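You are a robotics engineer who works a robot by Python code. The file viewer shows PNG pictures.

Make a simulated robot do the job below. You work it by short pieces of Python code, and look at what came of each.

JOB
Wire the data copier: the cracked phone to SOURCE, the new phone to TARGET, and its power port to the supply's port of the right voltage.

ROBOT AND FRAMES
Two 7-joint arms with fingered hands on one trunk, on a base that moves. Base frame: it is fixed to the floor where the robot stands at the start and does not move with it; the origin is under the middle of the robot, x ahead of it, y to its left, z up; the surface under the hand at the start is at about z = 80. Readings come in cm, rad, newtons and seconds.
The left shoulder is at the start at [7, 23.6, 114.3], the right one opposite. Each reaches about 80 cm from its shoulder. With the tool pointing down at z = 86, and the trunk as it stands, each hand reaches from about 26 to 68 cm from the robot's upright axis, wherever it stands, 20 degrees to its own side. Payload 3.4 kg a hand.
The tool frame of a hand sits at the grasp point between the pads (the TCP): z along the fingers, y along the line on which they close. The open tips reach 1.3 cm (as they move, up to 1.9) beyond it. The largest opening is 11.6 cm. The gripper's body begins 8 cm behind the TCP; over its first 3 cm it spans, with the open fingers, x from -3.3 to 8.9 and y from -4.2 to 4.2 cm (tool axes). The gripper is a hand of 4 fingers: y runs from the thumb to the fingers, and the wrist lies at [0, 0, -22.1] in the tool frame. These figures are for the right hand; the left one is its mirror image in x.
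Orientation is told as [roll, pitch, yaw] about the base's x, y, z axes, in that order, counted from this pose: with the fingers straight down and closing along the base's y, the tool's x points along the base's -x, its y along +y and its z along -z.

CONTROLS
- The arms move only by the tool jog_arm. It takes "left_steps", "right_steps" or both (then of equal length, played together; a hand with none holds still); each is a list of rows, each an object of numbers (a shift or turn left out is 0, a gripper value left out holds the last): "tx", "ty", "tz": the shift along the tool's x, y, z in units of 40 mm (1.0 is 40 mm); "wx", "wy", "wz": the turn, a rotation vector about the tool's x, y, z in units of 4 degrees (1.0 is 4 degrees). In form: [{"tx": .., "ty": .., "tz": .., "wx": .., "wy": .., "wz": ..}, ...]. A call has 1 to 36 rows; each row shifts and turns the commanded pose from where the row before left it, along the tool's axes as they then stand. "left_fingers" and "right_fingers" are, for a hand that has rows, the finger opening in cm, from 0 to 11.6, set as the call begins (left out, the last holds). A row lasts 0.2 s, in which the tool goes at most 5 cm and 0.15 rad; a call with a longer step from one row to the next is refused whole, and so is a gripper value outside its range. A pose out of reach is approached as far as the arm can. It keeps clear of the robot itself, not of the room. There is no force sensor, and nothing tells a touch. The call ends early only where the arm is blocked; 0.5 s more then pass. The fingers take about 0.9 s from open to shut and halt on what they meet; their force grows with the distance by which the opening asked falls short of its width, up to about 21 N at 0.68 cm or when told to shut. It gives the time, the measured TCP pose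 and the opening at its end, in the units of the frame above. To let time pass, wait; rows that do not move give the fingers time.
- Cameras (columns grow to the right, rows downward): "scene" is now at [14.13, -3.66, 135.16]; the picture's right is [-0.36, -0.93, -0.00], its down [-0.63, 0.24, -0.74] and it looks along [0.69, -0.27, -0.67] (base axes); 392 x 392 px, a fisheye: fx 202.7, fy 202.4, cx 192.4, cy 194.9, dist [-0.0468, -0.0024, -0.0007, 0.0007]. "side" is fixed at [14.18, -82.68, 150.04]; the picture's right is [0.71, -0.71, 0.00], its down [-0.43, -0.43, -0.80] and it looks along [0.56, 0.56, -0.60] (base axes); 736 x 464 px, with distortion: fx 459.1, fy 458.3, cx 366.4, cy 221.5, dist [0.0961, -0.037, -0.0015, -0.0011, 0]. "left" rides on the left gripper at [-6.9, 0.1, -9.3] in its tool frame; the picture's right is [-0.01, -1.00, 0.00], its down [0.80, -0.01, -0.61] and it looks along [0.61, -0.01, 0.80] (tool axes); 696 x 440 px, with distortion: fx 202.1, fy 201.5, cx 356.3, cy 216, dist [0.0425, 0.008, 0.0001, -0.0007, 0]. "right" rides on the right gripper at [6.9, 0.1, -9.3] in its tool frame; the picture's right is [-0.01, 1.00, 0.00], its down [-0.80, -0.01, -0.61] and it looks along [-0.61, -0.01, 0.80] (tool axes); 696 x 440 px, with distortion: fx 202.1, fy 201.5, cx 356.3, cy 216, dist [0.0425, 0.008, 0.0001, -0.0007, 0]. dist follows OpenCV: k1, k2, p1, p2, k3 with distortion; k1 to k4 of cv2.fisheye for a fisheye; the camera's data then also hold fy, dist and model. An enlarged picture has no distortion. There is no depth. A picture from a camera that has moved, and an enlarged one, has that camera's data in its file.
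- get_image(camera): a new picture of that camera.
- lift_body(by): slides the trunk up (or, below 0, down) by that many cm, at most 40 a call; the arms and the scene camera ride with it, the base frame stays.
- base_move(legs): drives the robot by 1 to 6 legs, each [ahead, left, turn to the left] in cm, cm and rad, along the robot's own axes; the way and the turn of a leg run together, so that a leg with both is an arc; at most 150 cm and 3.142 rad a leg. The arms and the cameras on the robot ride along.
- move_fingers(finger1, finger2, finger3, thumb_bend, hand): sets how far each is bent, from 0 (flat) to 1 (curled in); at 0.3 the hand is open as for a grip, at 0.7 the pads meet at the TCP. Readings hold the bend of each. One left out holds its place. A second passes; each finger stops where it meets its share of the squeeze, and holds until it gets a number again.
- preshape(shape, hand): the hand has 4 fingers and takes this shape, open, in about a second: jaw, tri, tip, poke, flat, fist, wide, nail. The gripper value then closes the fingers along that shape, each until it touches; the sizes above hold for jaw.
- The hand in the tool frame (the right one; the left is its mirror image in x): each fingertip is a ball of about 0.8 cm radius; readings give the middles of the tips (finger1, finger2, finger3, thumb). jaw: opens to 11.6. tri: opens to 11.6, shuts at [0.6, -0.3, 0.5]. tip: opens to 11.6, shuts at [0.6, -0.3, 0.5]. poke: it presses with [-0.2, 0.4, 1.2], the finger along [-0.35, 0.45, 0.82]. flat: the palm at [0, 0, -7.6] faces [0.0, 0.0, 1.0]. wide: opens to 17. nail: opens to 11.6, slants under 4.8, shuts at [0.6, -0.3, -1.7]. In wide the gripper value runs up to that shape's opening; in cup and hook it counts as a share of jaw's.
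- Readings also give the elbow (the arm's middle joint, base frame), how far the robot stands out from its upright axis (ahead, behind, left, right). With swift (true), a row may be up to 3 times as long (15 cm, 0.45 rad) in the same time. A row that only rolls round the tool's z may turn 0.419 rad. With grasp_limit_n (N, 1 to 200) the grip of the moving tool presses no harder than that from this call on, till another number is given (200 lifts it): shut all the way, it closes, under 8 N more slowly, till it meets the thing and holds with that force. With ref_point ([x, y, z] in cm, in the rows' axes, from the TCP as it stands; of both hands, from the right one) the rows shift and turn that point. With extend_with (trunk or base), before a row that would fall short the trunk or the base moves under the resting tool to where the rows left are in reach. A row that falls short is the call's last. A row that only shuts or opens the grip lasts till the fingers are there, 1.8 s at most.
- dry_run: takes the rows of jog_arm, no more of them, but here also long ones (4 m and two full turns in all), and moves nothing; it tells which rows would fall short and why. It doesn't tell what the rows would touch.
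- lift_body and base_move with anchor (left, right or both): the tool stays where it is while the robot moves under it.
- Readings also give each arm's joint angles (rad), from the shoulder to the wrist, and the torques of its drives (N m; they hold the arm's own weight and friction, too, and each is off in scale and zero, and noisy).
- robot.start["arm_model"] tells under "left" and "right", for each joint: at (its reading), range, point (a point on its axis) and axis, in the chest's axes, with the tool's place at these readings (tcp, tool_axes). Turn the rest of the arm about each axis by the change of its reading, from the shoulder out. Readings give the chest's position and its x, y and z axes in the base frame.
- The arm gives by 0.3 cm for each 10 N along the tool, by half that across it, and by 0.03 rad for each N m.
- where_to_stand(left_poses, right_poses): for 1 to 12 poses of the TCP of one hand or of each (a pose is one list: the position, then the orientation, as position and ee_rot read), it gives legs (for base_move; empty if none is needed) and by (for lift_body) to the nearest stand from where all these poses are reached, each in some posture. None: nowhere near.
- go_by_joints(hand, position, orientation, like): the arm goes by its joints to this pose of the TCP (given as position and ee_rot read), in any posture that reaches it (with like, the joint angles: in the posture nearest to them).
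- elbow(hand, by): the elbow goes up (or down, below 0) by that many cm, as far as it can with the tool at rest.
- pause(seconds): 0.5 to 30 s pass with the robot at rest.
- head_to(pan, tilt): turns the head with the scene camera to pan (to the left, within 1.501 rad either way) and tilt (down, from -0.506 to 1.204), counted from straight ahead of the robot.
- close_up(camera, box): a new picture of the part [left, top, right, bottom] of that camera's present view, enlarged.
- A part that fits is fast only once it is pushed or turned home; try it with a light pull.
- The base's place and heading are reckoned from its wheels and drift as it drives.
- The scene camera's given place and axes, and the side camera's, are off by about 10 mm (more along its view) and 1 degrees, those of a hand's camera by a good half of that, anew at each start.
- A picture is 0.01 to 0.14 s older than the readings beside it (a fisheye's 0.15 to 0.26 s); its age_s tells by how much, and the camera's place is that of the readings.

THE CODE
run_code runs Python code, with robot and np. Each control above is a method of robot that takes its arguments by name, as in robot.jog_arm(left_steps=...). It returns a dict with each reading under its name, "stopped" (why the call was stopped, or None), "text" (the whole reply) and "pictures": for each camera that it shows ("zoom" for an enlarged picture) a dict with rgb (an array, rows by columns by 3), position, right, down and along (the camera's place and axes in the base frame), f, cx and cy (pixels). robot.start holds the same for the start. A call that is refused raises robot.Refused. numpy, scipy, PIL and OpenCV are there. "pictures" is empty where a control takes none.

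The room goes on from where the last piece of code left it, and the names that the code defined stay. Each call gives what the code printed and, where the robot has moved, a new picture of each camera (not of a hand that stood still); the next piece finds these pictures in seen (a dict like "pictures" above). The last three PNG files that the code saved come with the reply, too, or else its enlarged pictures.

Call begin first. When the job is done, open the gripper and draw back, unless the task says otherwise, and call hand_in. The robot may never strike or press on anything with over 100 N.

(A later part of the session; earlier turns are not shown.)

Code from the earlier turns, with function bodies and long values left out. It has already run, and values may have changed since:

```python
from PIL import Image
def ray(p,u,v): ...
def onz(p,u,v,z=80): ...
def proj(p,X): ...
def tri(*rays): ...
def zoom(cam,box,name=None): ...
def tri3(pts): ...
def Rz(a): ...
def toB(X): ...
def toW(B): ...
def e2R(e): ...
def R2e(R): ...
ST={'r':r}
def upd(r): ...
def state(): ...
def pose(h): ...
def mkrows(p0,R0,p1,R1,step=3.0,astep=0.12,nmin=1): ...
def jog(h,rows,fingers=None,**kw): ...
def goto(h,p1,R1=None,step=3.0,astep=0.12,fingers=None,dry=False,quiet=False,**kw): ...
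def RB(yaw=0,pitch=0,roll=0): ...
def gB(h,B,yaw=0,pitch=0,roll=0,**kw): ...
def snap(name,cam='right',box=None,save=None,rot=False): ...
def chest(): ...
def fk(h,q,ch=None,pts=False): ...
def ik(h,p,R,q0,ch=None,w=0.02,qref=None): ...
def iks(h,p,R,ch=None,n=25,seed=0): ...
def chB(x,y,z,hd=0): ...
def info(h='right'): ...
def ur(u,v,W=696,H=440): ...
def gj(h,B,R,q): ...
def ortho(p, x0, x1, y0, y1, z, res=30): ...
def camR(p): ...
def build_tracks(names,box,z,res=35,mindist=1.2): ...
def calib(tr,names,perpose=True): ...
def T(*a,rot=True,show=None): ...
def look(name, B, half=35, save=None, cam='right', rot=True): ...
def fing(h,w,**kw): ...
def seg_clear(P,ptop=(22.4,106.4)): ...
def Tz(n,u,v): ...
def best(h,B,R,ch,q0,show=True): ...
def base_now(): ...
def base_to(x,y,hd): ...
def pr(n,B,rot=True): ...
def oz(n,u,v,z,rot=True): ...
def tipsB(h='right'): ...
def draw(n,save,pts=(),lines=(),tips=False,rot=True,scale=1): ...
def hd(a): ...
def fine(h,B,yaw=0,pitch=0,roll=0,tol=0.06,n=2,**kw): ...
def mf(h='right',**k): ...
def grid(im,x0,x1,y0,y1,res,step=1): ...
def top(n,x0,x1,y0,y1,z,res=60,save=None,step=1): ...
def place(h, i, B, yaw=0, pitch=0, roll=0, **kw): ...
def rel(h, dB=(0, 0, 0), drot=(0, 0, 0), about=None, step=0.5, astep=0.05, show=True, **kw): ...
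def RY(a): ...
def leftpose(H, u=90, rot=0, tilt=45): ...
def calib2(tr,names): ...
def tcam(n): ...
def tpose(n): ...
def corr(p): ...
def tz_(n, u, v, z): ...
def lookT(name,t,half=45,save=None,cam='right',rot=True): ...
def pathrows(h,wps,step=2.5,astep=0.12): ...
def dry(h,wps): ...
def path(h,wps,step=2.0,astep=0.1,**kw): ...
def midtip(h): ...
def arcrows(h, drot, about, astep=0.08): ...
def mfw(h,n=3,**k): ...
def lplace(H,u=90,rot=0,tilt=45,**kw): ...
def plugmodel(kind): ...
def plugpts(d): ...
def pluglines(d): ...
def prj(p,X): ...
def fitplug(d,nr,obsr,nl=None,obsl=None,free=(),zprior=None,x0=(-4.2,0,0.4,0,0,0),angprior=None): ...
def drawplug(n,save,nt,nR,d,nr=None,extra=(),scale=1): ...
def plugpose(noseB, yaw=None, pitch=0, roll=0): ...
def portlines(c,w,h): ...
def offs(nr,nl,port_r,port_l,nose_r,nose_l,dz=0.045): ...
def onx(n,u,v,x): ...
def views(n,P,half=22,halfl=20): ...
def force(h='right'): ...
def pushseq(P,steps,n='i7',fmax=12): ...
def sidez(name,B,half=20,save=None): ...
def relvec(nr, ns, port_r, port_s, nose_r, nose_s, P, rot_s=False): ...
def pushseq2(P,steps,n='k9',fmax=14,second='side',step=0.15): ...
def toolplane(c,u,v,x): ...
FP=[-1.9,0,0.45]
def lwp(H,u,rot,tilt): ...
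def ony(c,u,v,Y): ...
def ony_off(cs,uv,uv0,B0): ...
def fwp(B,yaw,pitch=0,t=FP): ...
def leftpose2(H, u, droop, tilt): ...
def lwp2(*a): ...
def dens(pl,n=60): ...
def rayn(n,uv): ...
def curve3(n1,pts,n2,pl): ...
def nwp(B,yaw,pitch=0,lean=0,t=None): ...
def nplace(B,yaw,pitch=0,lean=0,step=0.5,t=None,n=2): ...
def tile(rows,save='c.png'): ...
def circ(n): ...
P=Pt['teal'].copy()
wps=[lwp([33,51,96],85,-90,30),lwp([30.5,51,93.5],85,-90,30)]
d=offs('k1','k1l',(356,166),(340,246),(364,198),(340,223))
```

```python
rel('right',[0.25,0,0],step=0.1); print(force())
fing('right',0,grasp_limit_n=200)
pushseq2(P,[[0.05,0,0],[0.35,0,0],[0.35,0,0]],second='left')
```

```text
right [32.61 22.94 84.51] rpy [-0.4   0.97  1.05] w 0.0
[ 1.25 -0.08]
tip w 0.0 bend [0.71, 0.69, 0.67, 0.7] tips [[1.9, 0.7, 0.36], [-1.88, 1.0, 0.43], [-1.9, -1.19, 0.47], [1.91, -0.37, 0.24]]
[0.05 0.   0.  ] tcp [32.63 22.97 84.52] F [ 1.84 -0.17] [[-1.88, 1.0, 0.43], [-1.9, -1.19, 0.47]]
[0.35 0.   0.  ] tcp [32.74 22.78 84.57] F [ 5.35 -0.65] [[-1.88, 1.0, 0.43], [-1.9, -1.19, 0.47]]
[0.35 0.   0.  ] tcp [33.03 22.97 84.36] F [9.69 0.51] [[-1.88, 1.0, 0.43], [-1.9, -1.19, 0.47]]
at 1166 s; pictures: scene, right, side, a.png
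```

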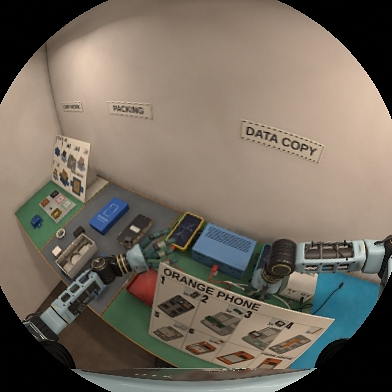

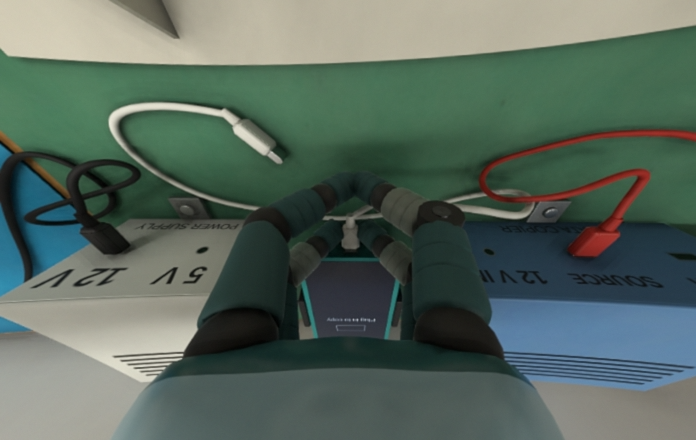

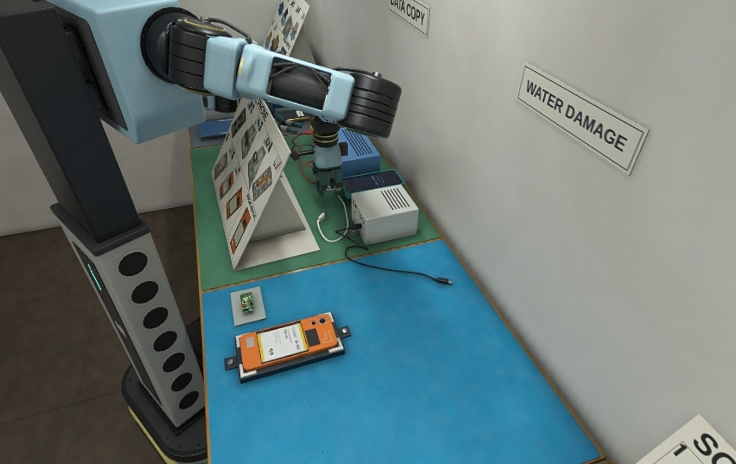

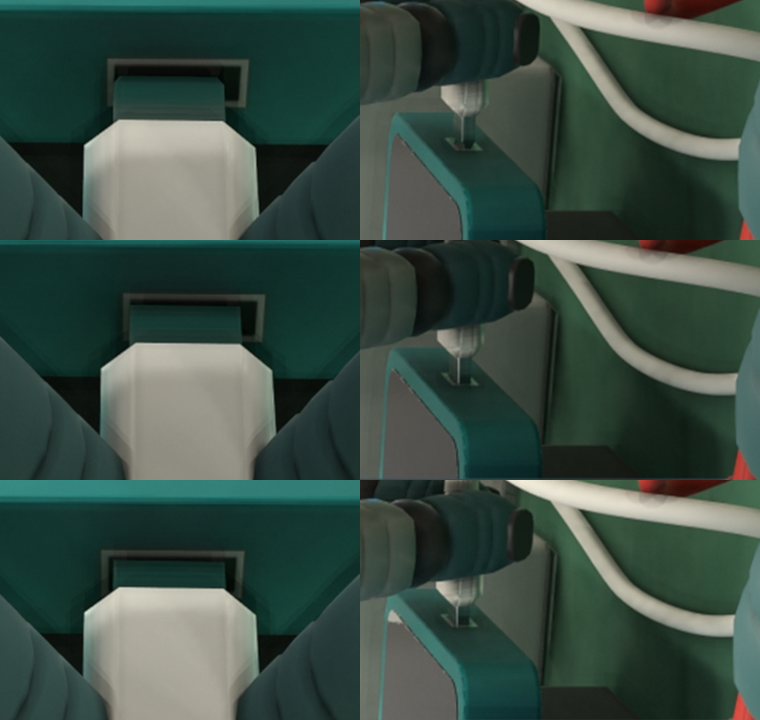

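```python
pushseq2(P,[[0.3,-0.06,0.02],[0.3,0,0],[0.25,0,0]],second='left',fmax=14.5)
```

```text
[ 0.3  -0.06  0.02] tcp [33.31 22.83 84.43] F [ 8.83 -0.15] [[-1.88, 1.0, 0.43], [-1.9, -1.19, 0.47]]
[0.3 0.  0. ] tcp [33.36 22.85 84.39] F [12.43  0.63] [[-1.88, 1.0, 0.43], [-1.9, -1.19, 0.47]]
[0.25 0.   0.  ] tcp [33.51 22.75 84.47] F [14.75 -0.33] [[-1.88, 1.0, 0.43], [-1.9, -1.19, 0.47]]
at 1168 s; pictures: scene, right, side, a.png
```

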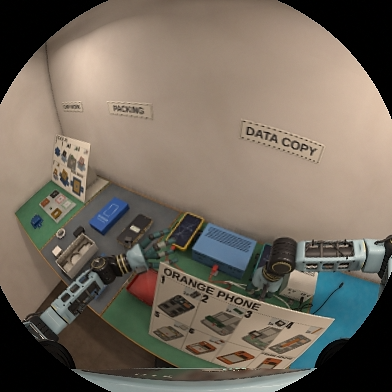

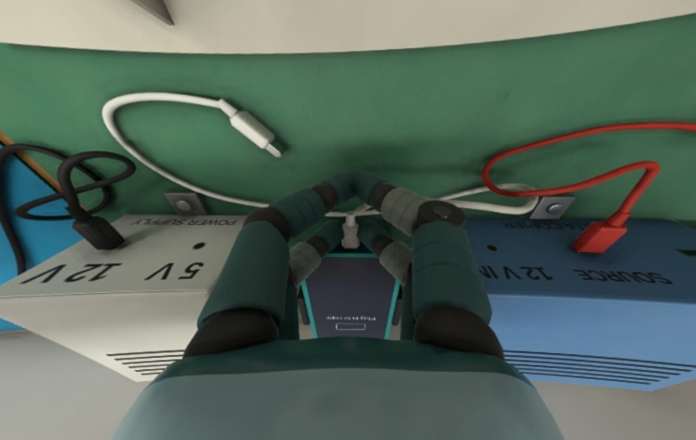

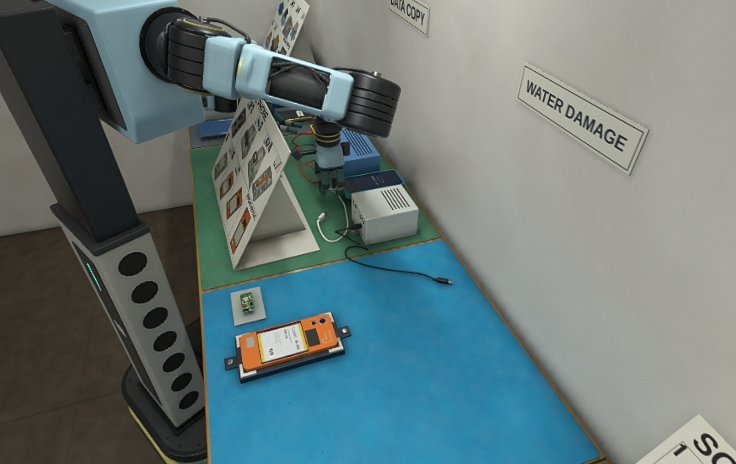

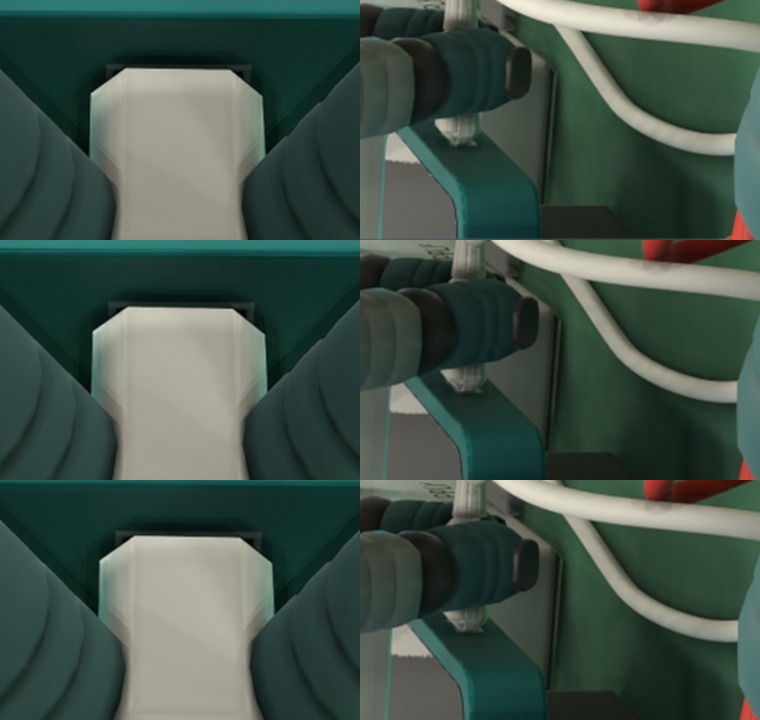

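```python
pushseq2(P,[[-0.8,0,0],[-0.35,0,0]],second='left',fmax=20)
a=np.array(Image.open('a.png'))
pushseq2(P,[[0.7,0,0],[0.4,0,0]],second='left',fmax=20)
b=np.array(Image.open('a.png')); Image.fromarray(np.vstack([a,b])).save('a.png')
```

```text
[-0.8  0.   0. ] tcp [33.5  22.83 84.54] F [ 3.45 -1.42] [[-1.88, 1.0, 0.43], [-1.9, -1.19, 0.47]]
[-0.35  0.    0.  ] tcp [33.31 22.8  84.44] F [-3.01 -1.38] [[-1.88, 1.0, 0.43], [-1.9, -1.19, 0.47]]
[0.7 0.  0. ] tcp [33.53 22.73 84.46] F [ 5.88 -1.52] [[-1.88, 1.0, 0.43], [-1.9, -1.19, 0.47]]
[0.4 0.  0. ] tcp [33.54 22.92 84.46] F [12.28 -0.54] [[-1.88, 1.0, 0.43], [-1.9, -1.19, 0.47]]
at 1172 s; pictures: scene, side, a.png
```

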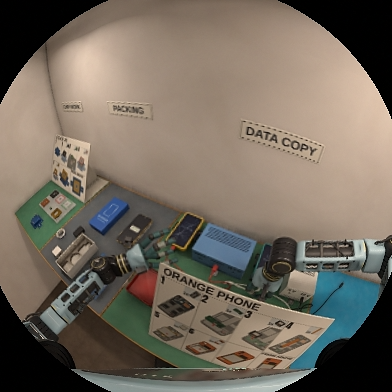

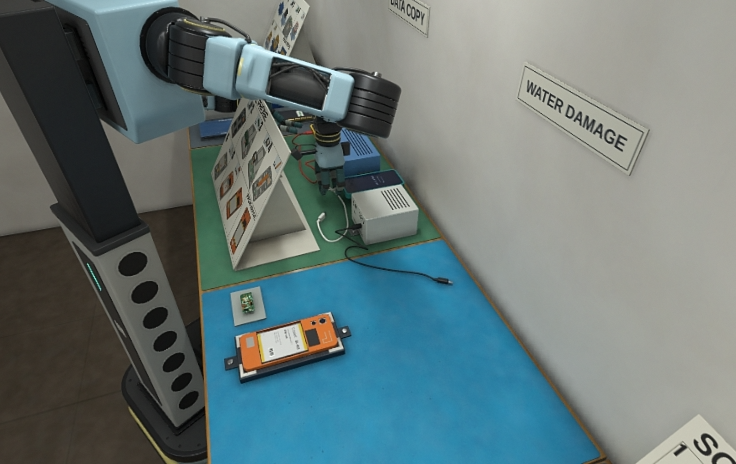

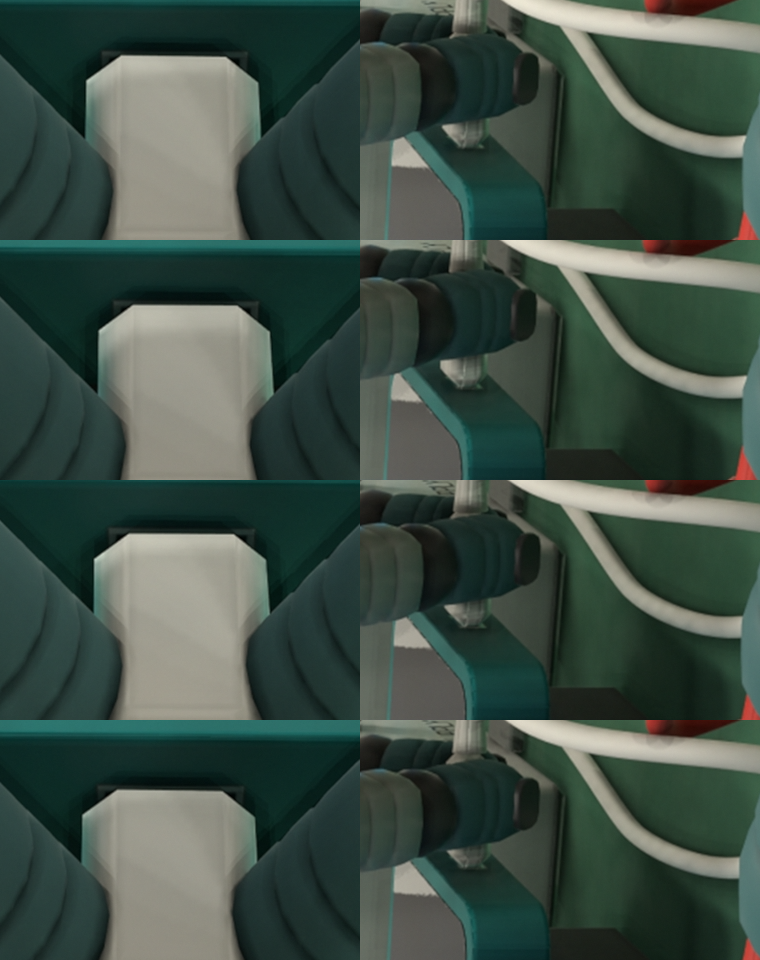

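```python
rel('right',[-0.75,0,0],step=0.15); print(force())
fing('right',2.6)
rel('right',[-0.4,0,1.5],step=0.4); rel('right',[0,0,4],step=1)
look('k1',P+[-1,0,0],26); sidez('k1s',P+[-1,0,0],8); look('k1l',P+[-1,0,0],6,cam='left')
look('a1',[31,17,80.8],32)
tile([['k1','k1s'],['k1l','a1']])
snap('w9'); top('w9',23,39,2,44,80.5,res=24,save='b.png',step=2)
```

```text
right [33.45 22.76 84.57] rpy [-0.06  0.86  1.22] w 0.0
[ 4.24 -1.96]
tip w 2.62 bend [0.61, 0.6, 0.61, 0.61] tips [[1.85, 2.11, 0.48], [-1.82, 2.17, 0.5], [-1.93, -2.21, 0.44], [1.95, -2.1, 0.45]]
right [33.03 22.72 86.14] rpy [-0.11  0.63  1.16] w 2.56
right [33.27 22.65 90.11] rpy [-0.23  0.69  1.22] w 2.56
at 1177 s; pictures: scene, right, side, c.png, b.png
```

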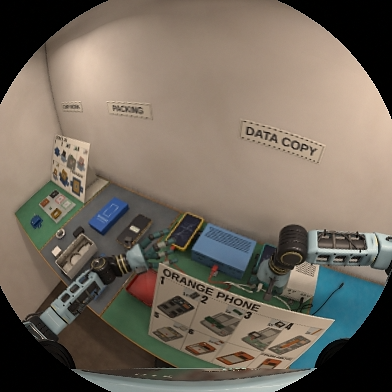

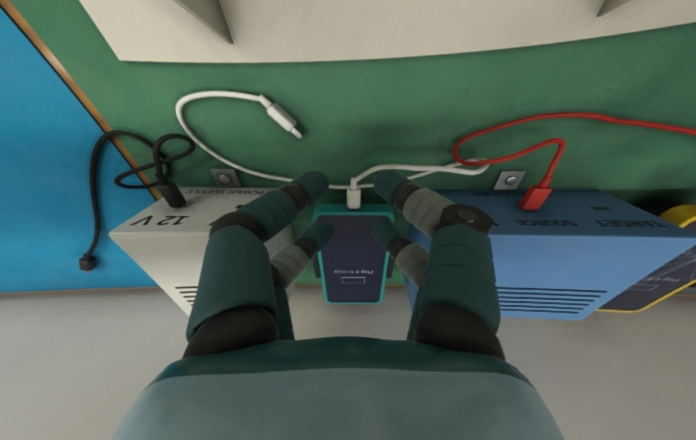

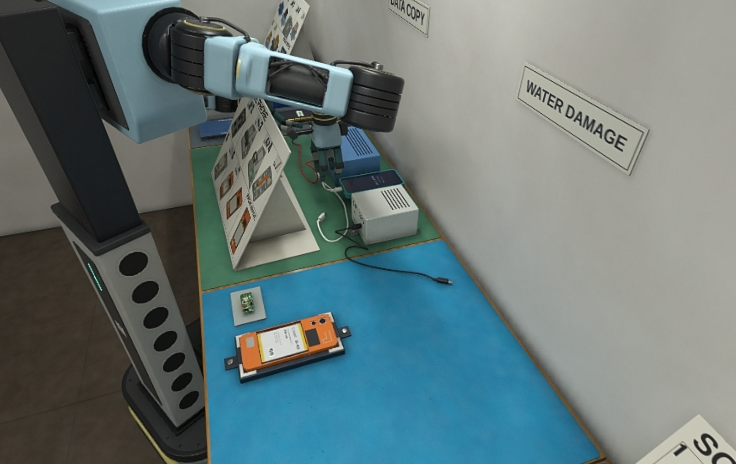

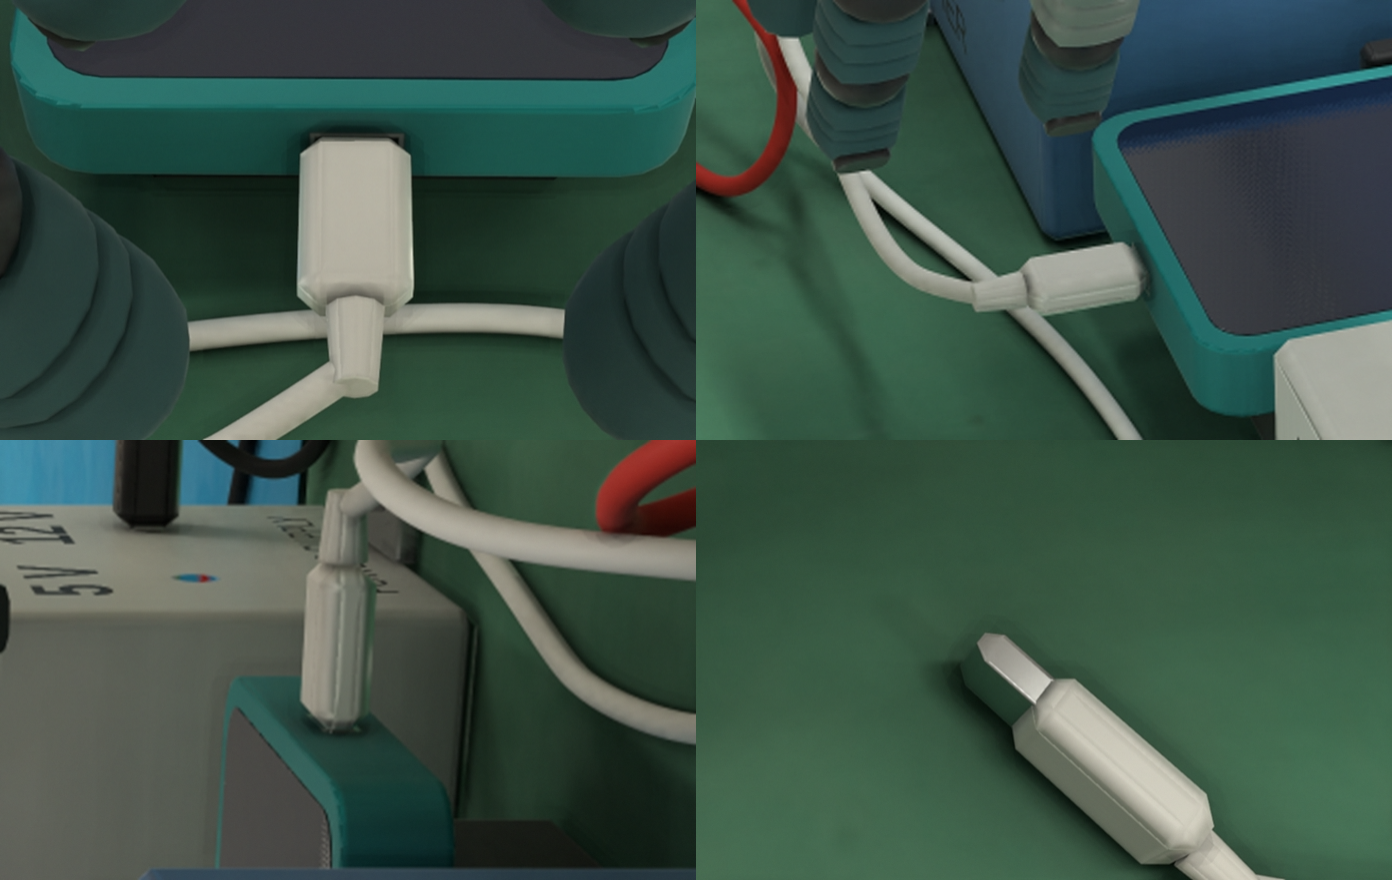

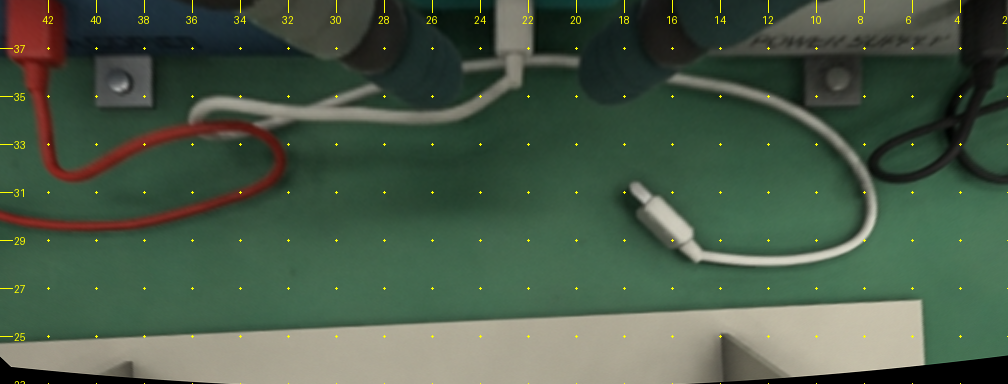

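```python
fing('right',1.9,grasp_limit_n=8)
wps=[fwp([32.5,19,89.5],25,8),fwp([30,16.5,87],45,16)]
dry('right',wps); path('right',wps,step=1)
look('a2',[29.8,16.4,80.8],34); sidez('a2s',[29,16,81],12); snap('w9')
tile([['a1','a2']])
im=top('w9',22,34,10,21,81.2,res=60,save='b.png'); top('a2',27,33,13,19.5,81.56,res=100,save='a.png')
```

```text
tip w 1.78 bend [0.64, 0.63, 0.64, 0.64] tips [[1.87, 1.74, 0.46], [-1.94, 1.84, 0.56], [-1.85, -1.69, 0.52], [1.83, -1.7, 0.46]]
every row is in reach
right [28.59 15.41 87.75] rpy [-0.06 15.93 44.76] | []
q [1.293, 1.171, -1.848, 2.253, 1.347, -1.419, -0.735] elbow [ 33.    -8.86 120.3 ] chest [ -6.73  23.81 124.68] clear [11.3 17.3]
at 1181 s; pictures: scene, right, side, c.png, b.png, a.png
```

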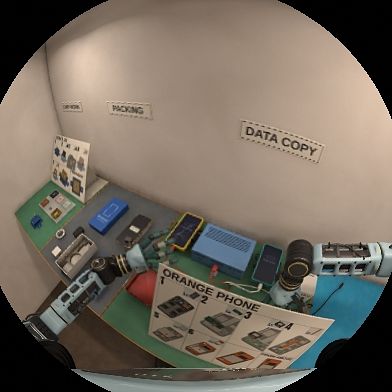

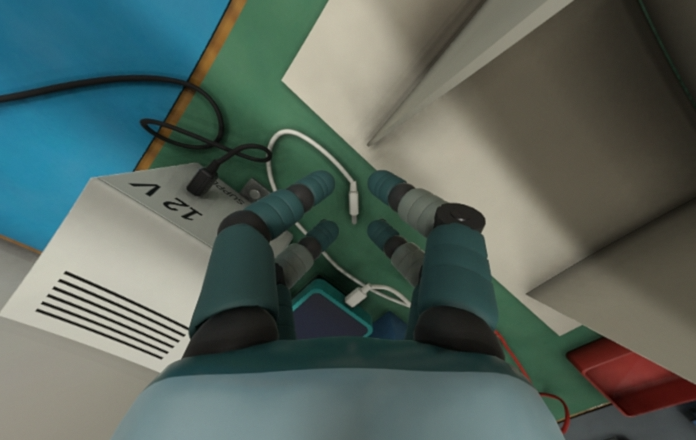

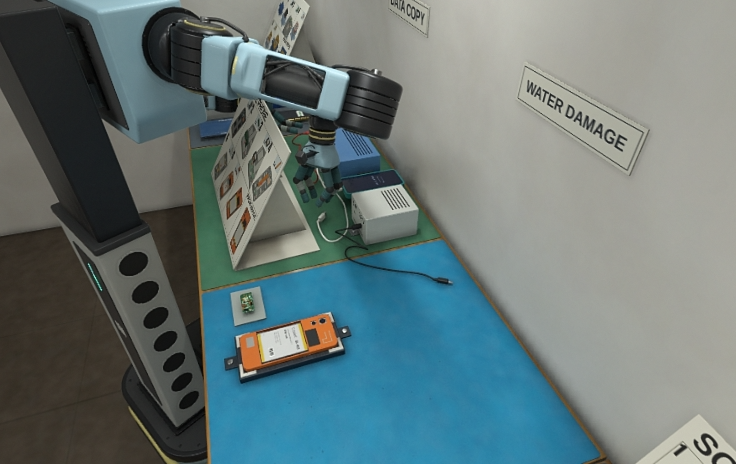

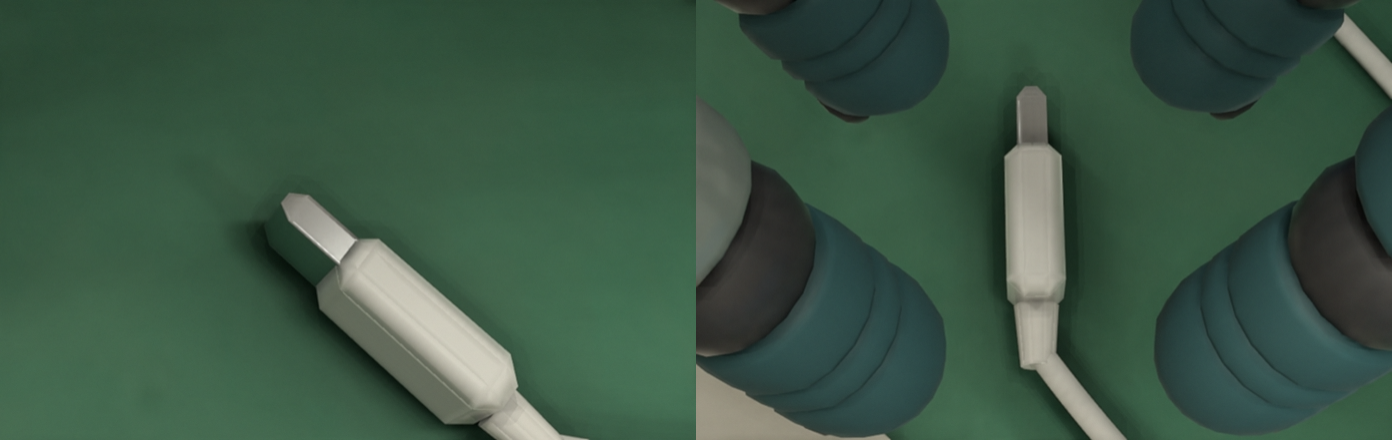

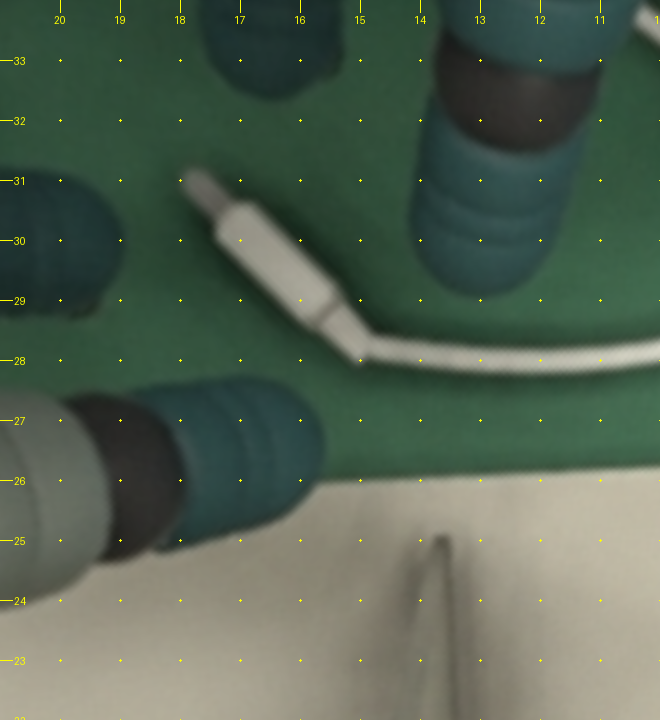

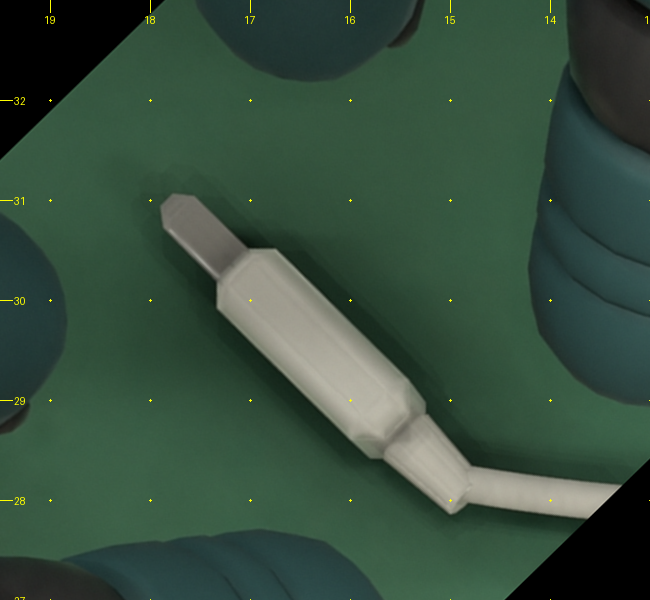

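```python
fing('right',1.6)
G=np.array([29.03,15.82]); u=51
place('right',FP,[G[0],G[1],83.2],u,20,step=0.6); info('right')
lookT('w5',[-1.0,0,1.5],75); sidez('s4',[27.5,15,82.5],14)
place('right',FP,[G[0],G[1],81.9],u,20,step=0.3); print(tipsB('right'),force())
lookT('w6',[-1.0,0,1.0],75); sidez('s5',[27.5,15,82.5],14)
tile([['w5','s4'],['w6','s5']])
```

```text
tip w 1.57 bend [0.64, 0.64, 0.64, 0.65] tips [[1.87, 1.74, 0.46], [-1.95, 1.66, 0.51], [-1.85, -1.69, 0.52], [1.94, -1.55, 0.53]]
right at [28.   14.47 84.25] err [-0.   -0.08 -0.02] ang [-0.16  0.34 -0.34] None
q [1.246, 1.077, -1.92, 2.138, 1.321, -1.395, -0.831] elbow [ 33.79  -7.02 119.15] chest [ -6.76  23.79 124.75] clear [11.  16.3]
right at [27.98 14.49 83.03] err [-0.02 -0.06  0.06] ang [ 0.17 -0.07  0.04] None
[[25.49 13.94 83.24]
 [27.73 16.83 81.89]
 [30.2  14.73 81.93]
 [27.93 11.96 83.19]] [-1.3  -1.77]
at 1187 s; pictures: scene, right, side, c.png
```

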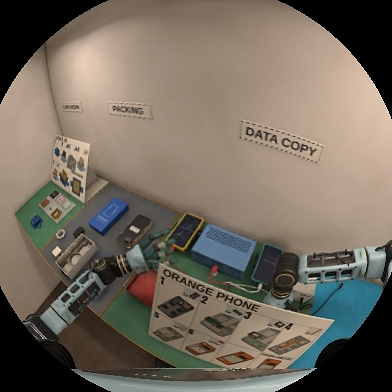

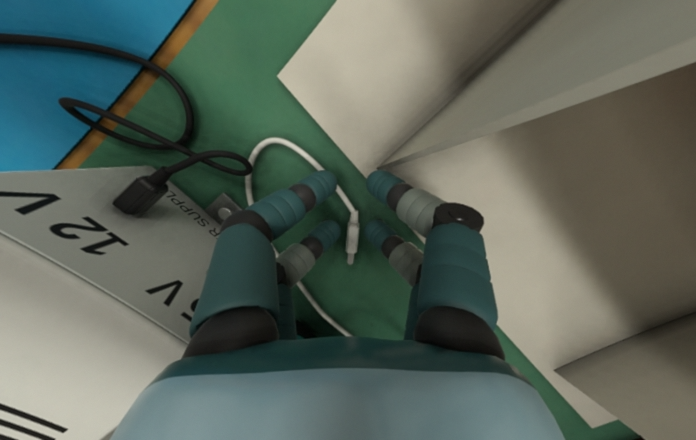

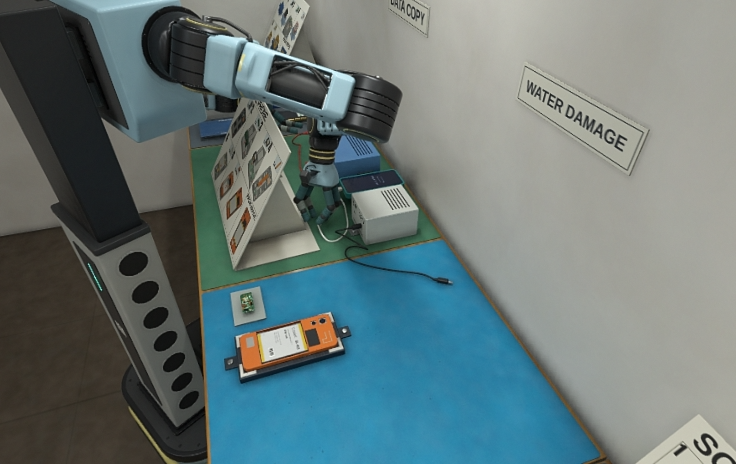

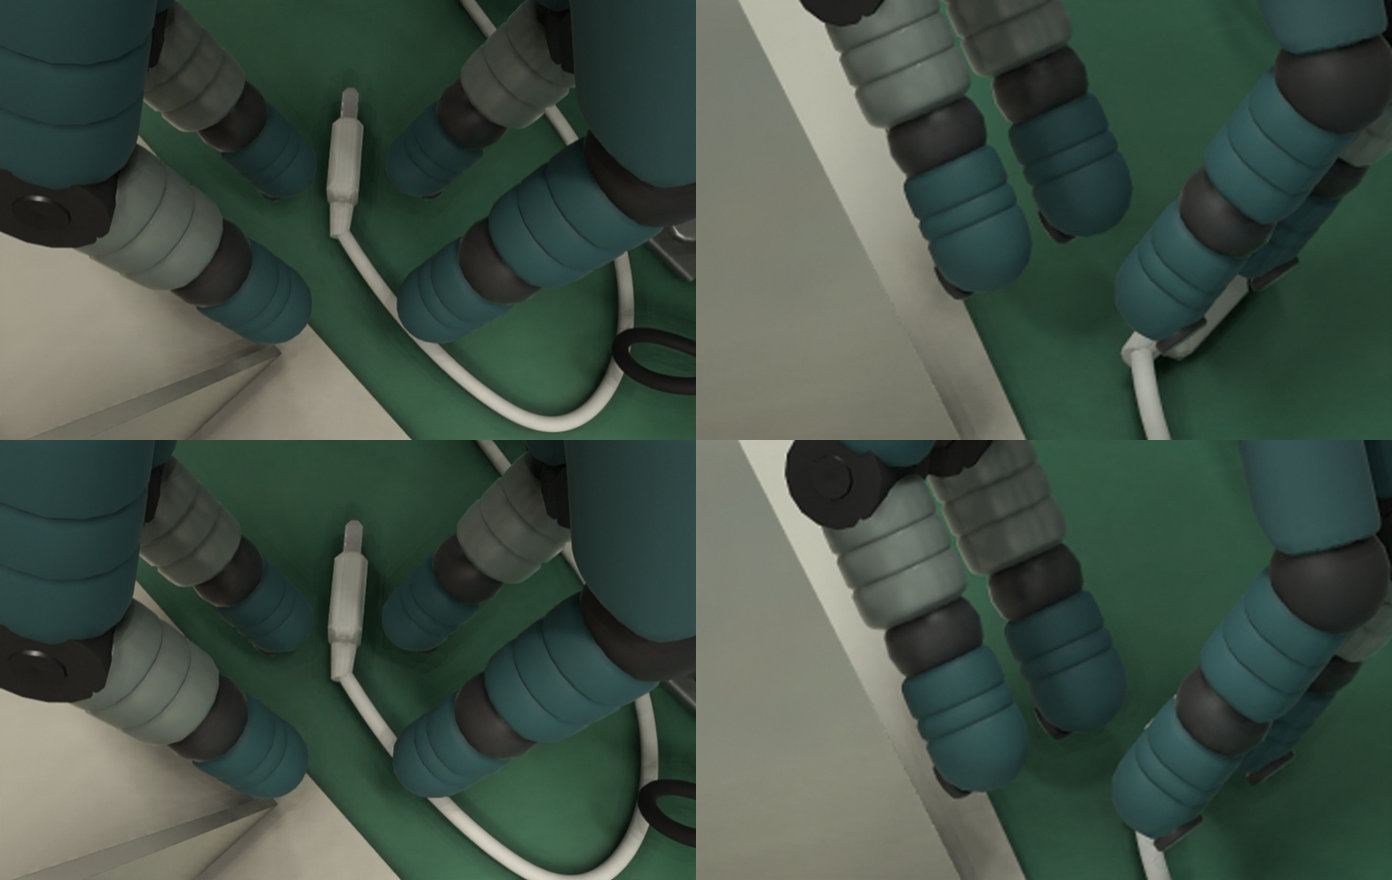

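```python
place('right',FP,[G[0],G[1],81.12],u,20,step=0.25,n=1); print(tipsB('right'),force(),ST['r']['right_fingertips'])
lookT('w6',[-2.2,0,0.4],34); sidez('s5',[27.5,15,82.5],14)
tile([[circ('w6'),'s5']])
e=oz('w6',350,250,81.56); print(e)
```

```text
right at [27.94 14.75 82.25] err [-0.07  0.2   0.06] ang [ 0.17 -0.07  0.04] None
[[25.45 14.2  82.46]
 [27.69 17.09 81.11]
 [30.16 14.99 81.15]
 [27.88 12.22 82.41]] [-0.91 -1.25] [[1.95, 1.59, 0.48], [-1.95, 1.66, 0.51], [-1.86, -1.58, 0.5], [1.94, -1.55, 0.53]]
[28.83 15.84 81.56]
at 1189 s; pictures: scene, right, side, c.png
```

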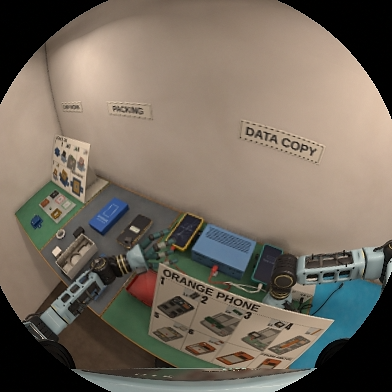

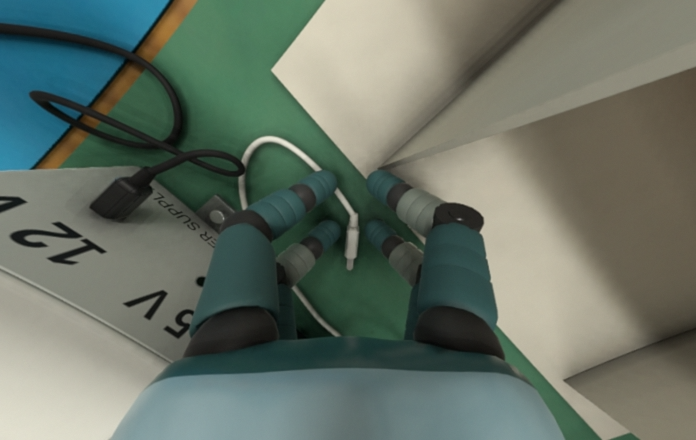

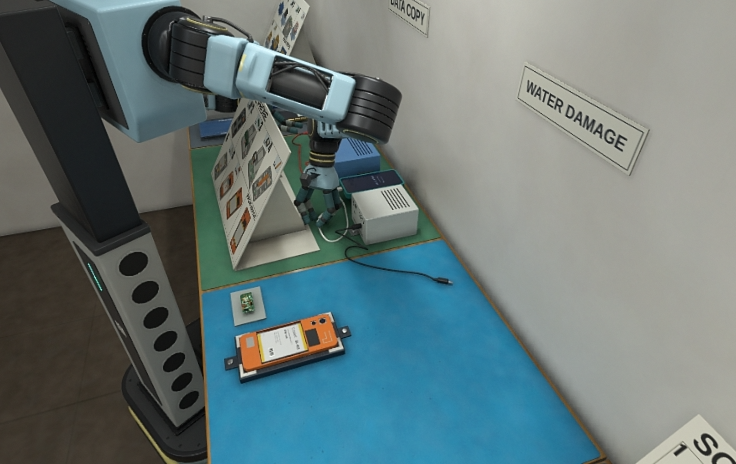

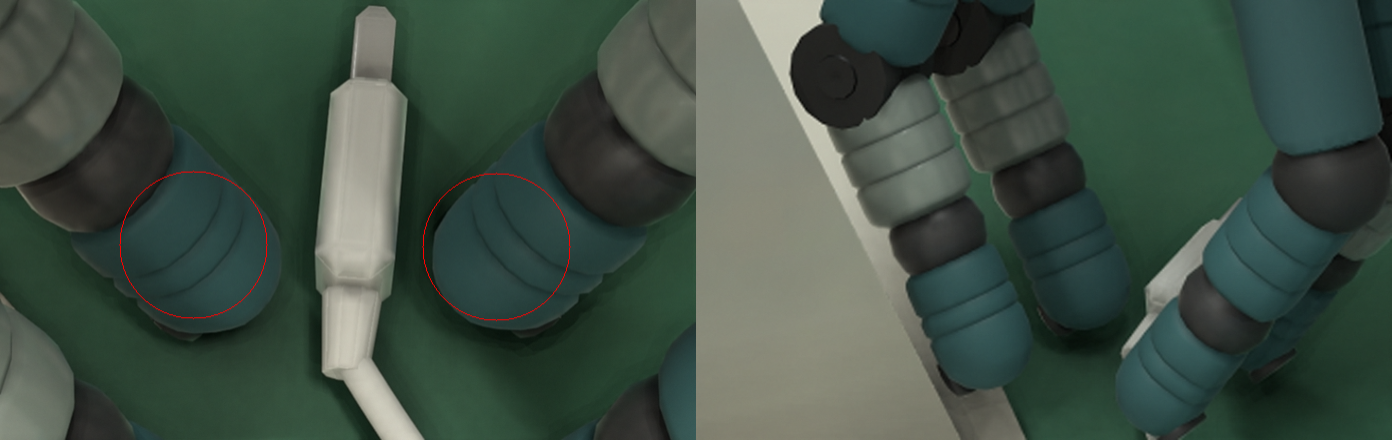

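```python
fing('right',0,grasp_limit_n=8)
lookT('w5',[-2.2,0,0.4],34)
rel('right',[0.6,0.3,2.0],step=0.4); print(ST['r']['right_fingertips'])
lookT('w6',[-2.2,0,0.4],34); sidez('s5',[30,17,83],12)
tile([['w5','w6'],['s5','s5']])
```

```text
tip w 0.01 bend [0.7, 0.69, 0.69, 0.7] tips [[1.88, 0.81, 0.38], [-1.85, 1.02, 0.46], [-1.86, -1.01, 0.49], [1.94, -0.49, 0.46]]
right [28.63 14.86 84.24] rpy [-0.46 19.94 50.95] w 0.01
[[1.88, 0.68, 0.41], [-1.85, 1.02, 0.46], [-1.86, -1.01, 0.49], [1.94, -0.49, 0.46]]
at 1192 s; pictures: scene, right, side, c.png
```

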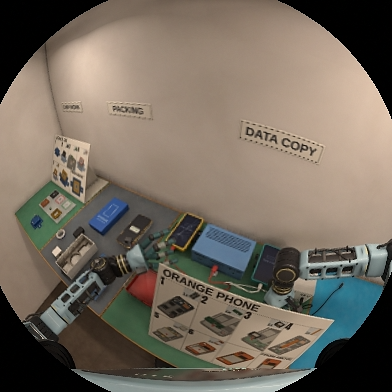

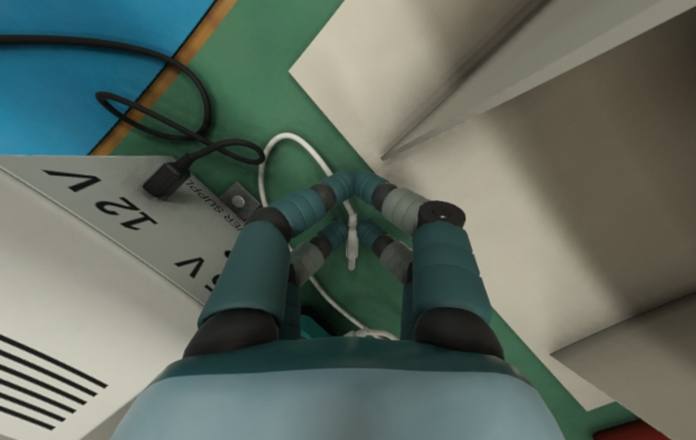

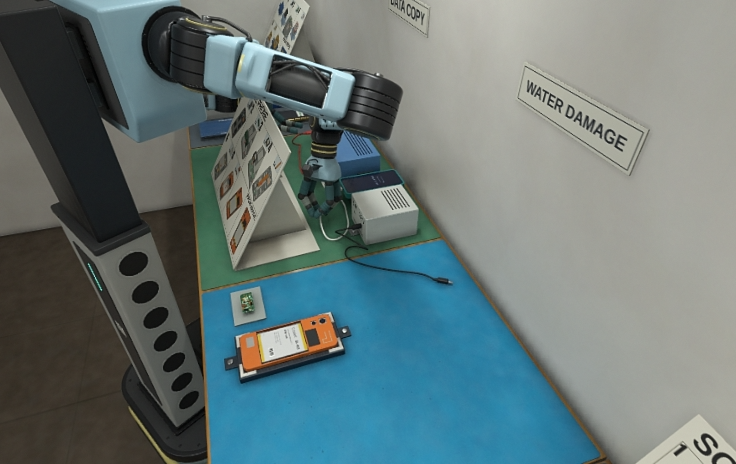

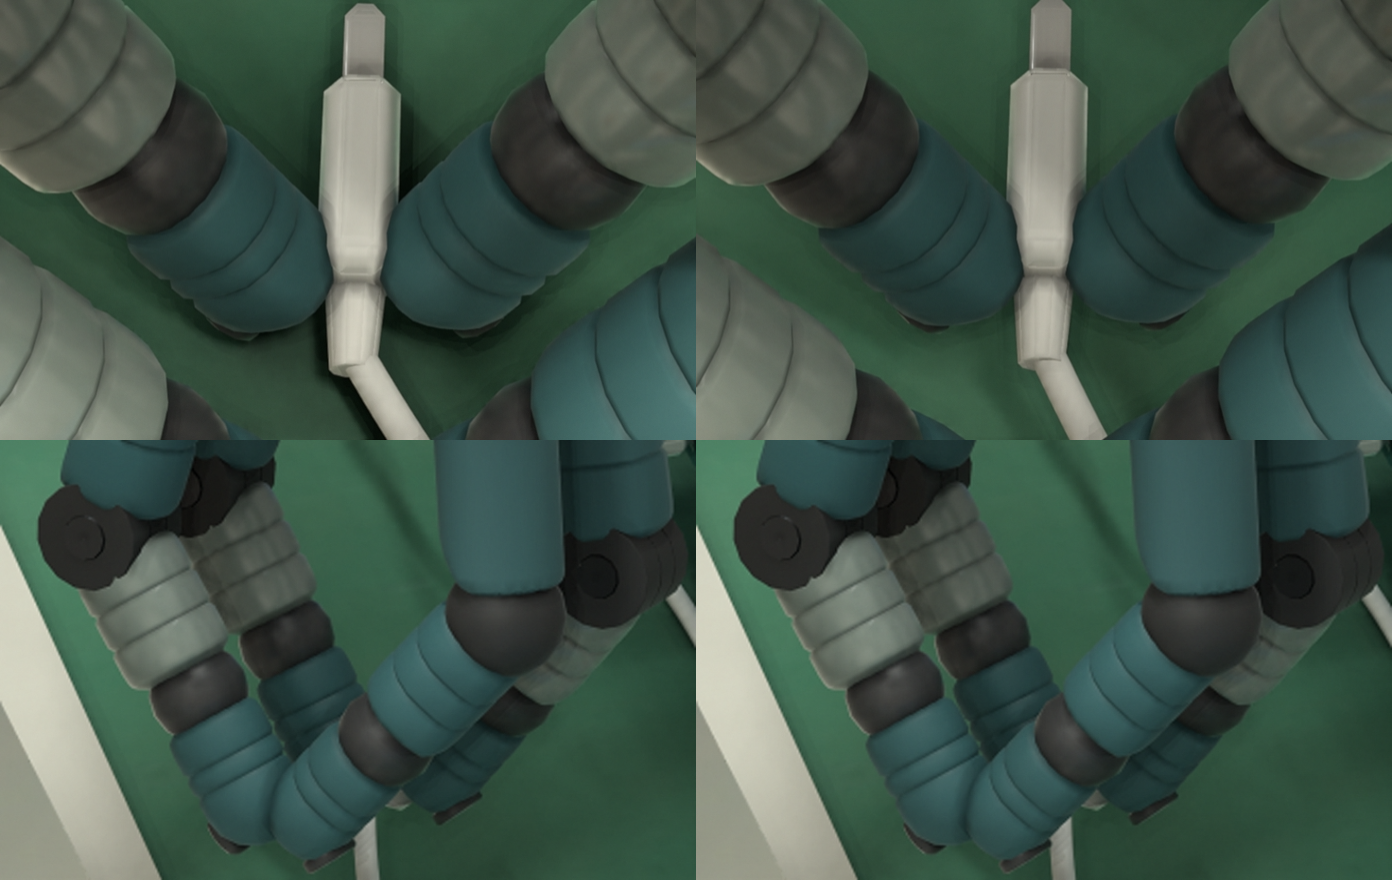

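```python
mfw('left',finger1=0.52,finger2=0.62,finger3=0.62,thumb_bend=0.52)
wps=[lwp([35,51,97],85,-90,30),lwp([38,50,97],85,-74,30),lwp([38.5,50,97],85,-55,32),lwp([36,53,97],85,-25,38),lwp([35,53,97],85,0,42)]
q=ST['r']['left_joint angles']
for w in wps:
    q,e=ik('left',toW(w[0]),w[1],q); PP=fk('left',q,pts=True)[2]; print(np.round(q,2),round(e,2),seg_clear(PP))
dry('left',wps)
path('left',wps,step=1.5,astep=0.06)
```

```text
[0.52, 0.62, 0.62, 0.52] [[-1.97, 3.41, 0.54], [1.87, 2.02, 0.51], [1.91, -1.95, 0.5], [-1.9, -3.41, 0.5]]
[ 0.22  0.6  -0.59  1.6  -0.81  0.62 -1.74] 0.0 [19.2 34.2]
[ 0.56  0.72 -0.94  1.64 -1.07  0.44 -1.13] 0.0 [16.1 33.3]
[ 0.85  0.74 -1.14  1.6  -1.35  0.62 -0.52] 0.0 [16.4 32.4]
[ 1.09  0.63 -1.23  1.32 -1.24  1.16 -0.28] 0.0 [21.4 30.2]
[ 1.23  0.37 -1.3   0.89 -1.18  1.56 -0.14] 0.0 [20.6 24.6]
every row is in reach
left [35.19 54.79 95.96] rpy [-0.11 42.17 85.44] | []
q [1.302, 0.415, -1.473, 0.934, -1.026, 1.491, -0.148] elbow [  6.23  67.65 118.17] chest [ -6.63  23.82 124.49] clear [21.4 26. ]
at 1202 s; pictures: scene, left, side
```

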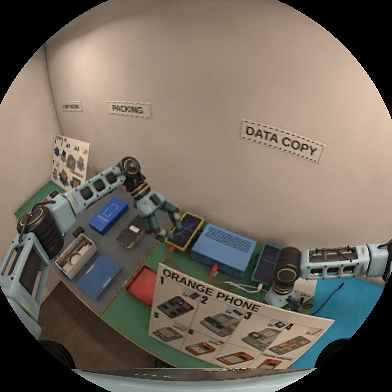

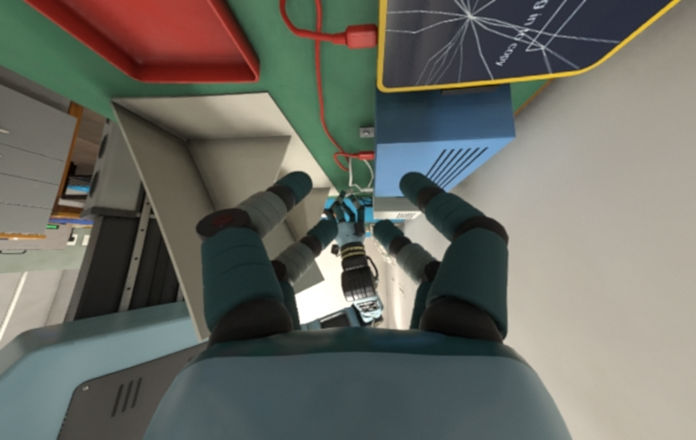

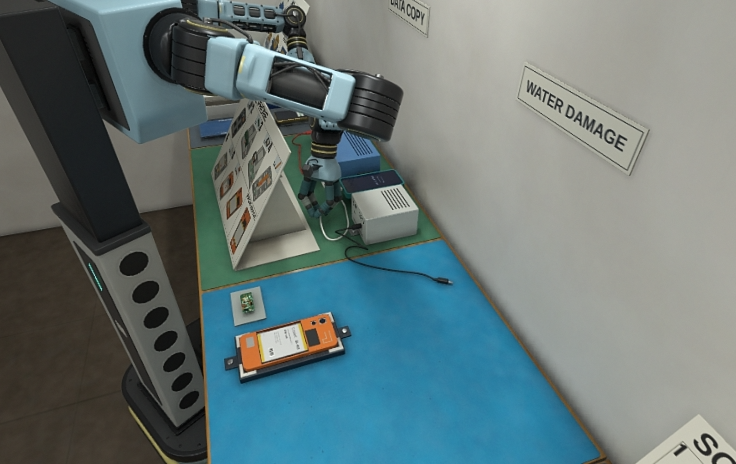

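```python
wps=[fwp([30.3,17.5,86.5],70,18),fwp([30,25,87.5],85,15),fwp([30,33,88.5],85,12)]
dry('right',wps); path('right',wps,step=0.8,astep=0.06); print(ST['r']['right_fingertips'])
snap('s',cam='side',box=[280,120,420,260]); lookT('w6',[-2.6,0,0.4],34); tile([['s','w6']])
```

```text
every row is in reach
right [29.99 31.21 89.34] rpy [ 0.17 12.09 84.87] | []
q [1.363, 0.56, -1.785, 1.923, 1.374, -1.524, -1.148] elbow [ 37.45   7.06 118.85] chest [ -6.64  23.92 124.71] clear [10.2 15.5]
[[1.88, 0.68, 0.41], [-1.85, 1.02, 0.46], [-1.86, -1.01, 0.49], [1.94, -0.49, 0.46]]
at 1207 s; pictures: scene, right, side, c.png
```

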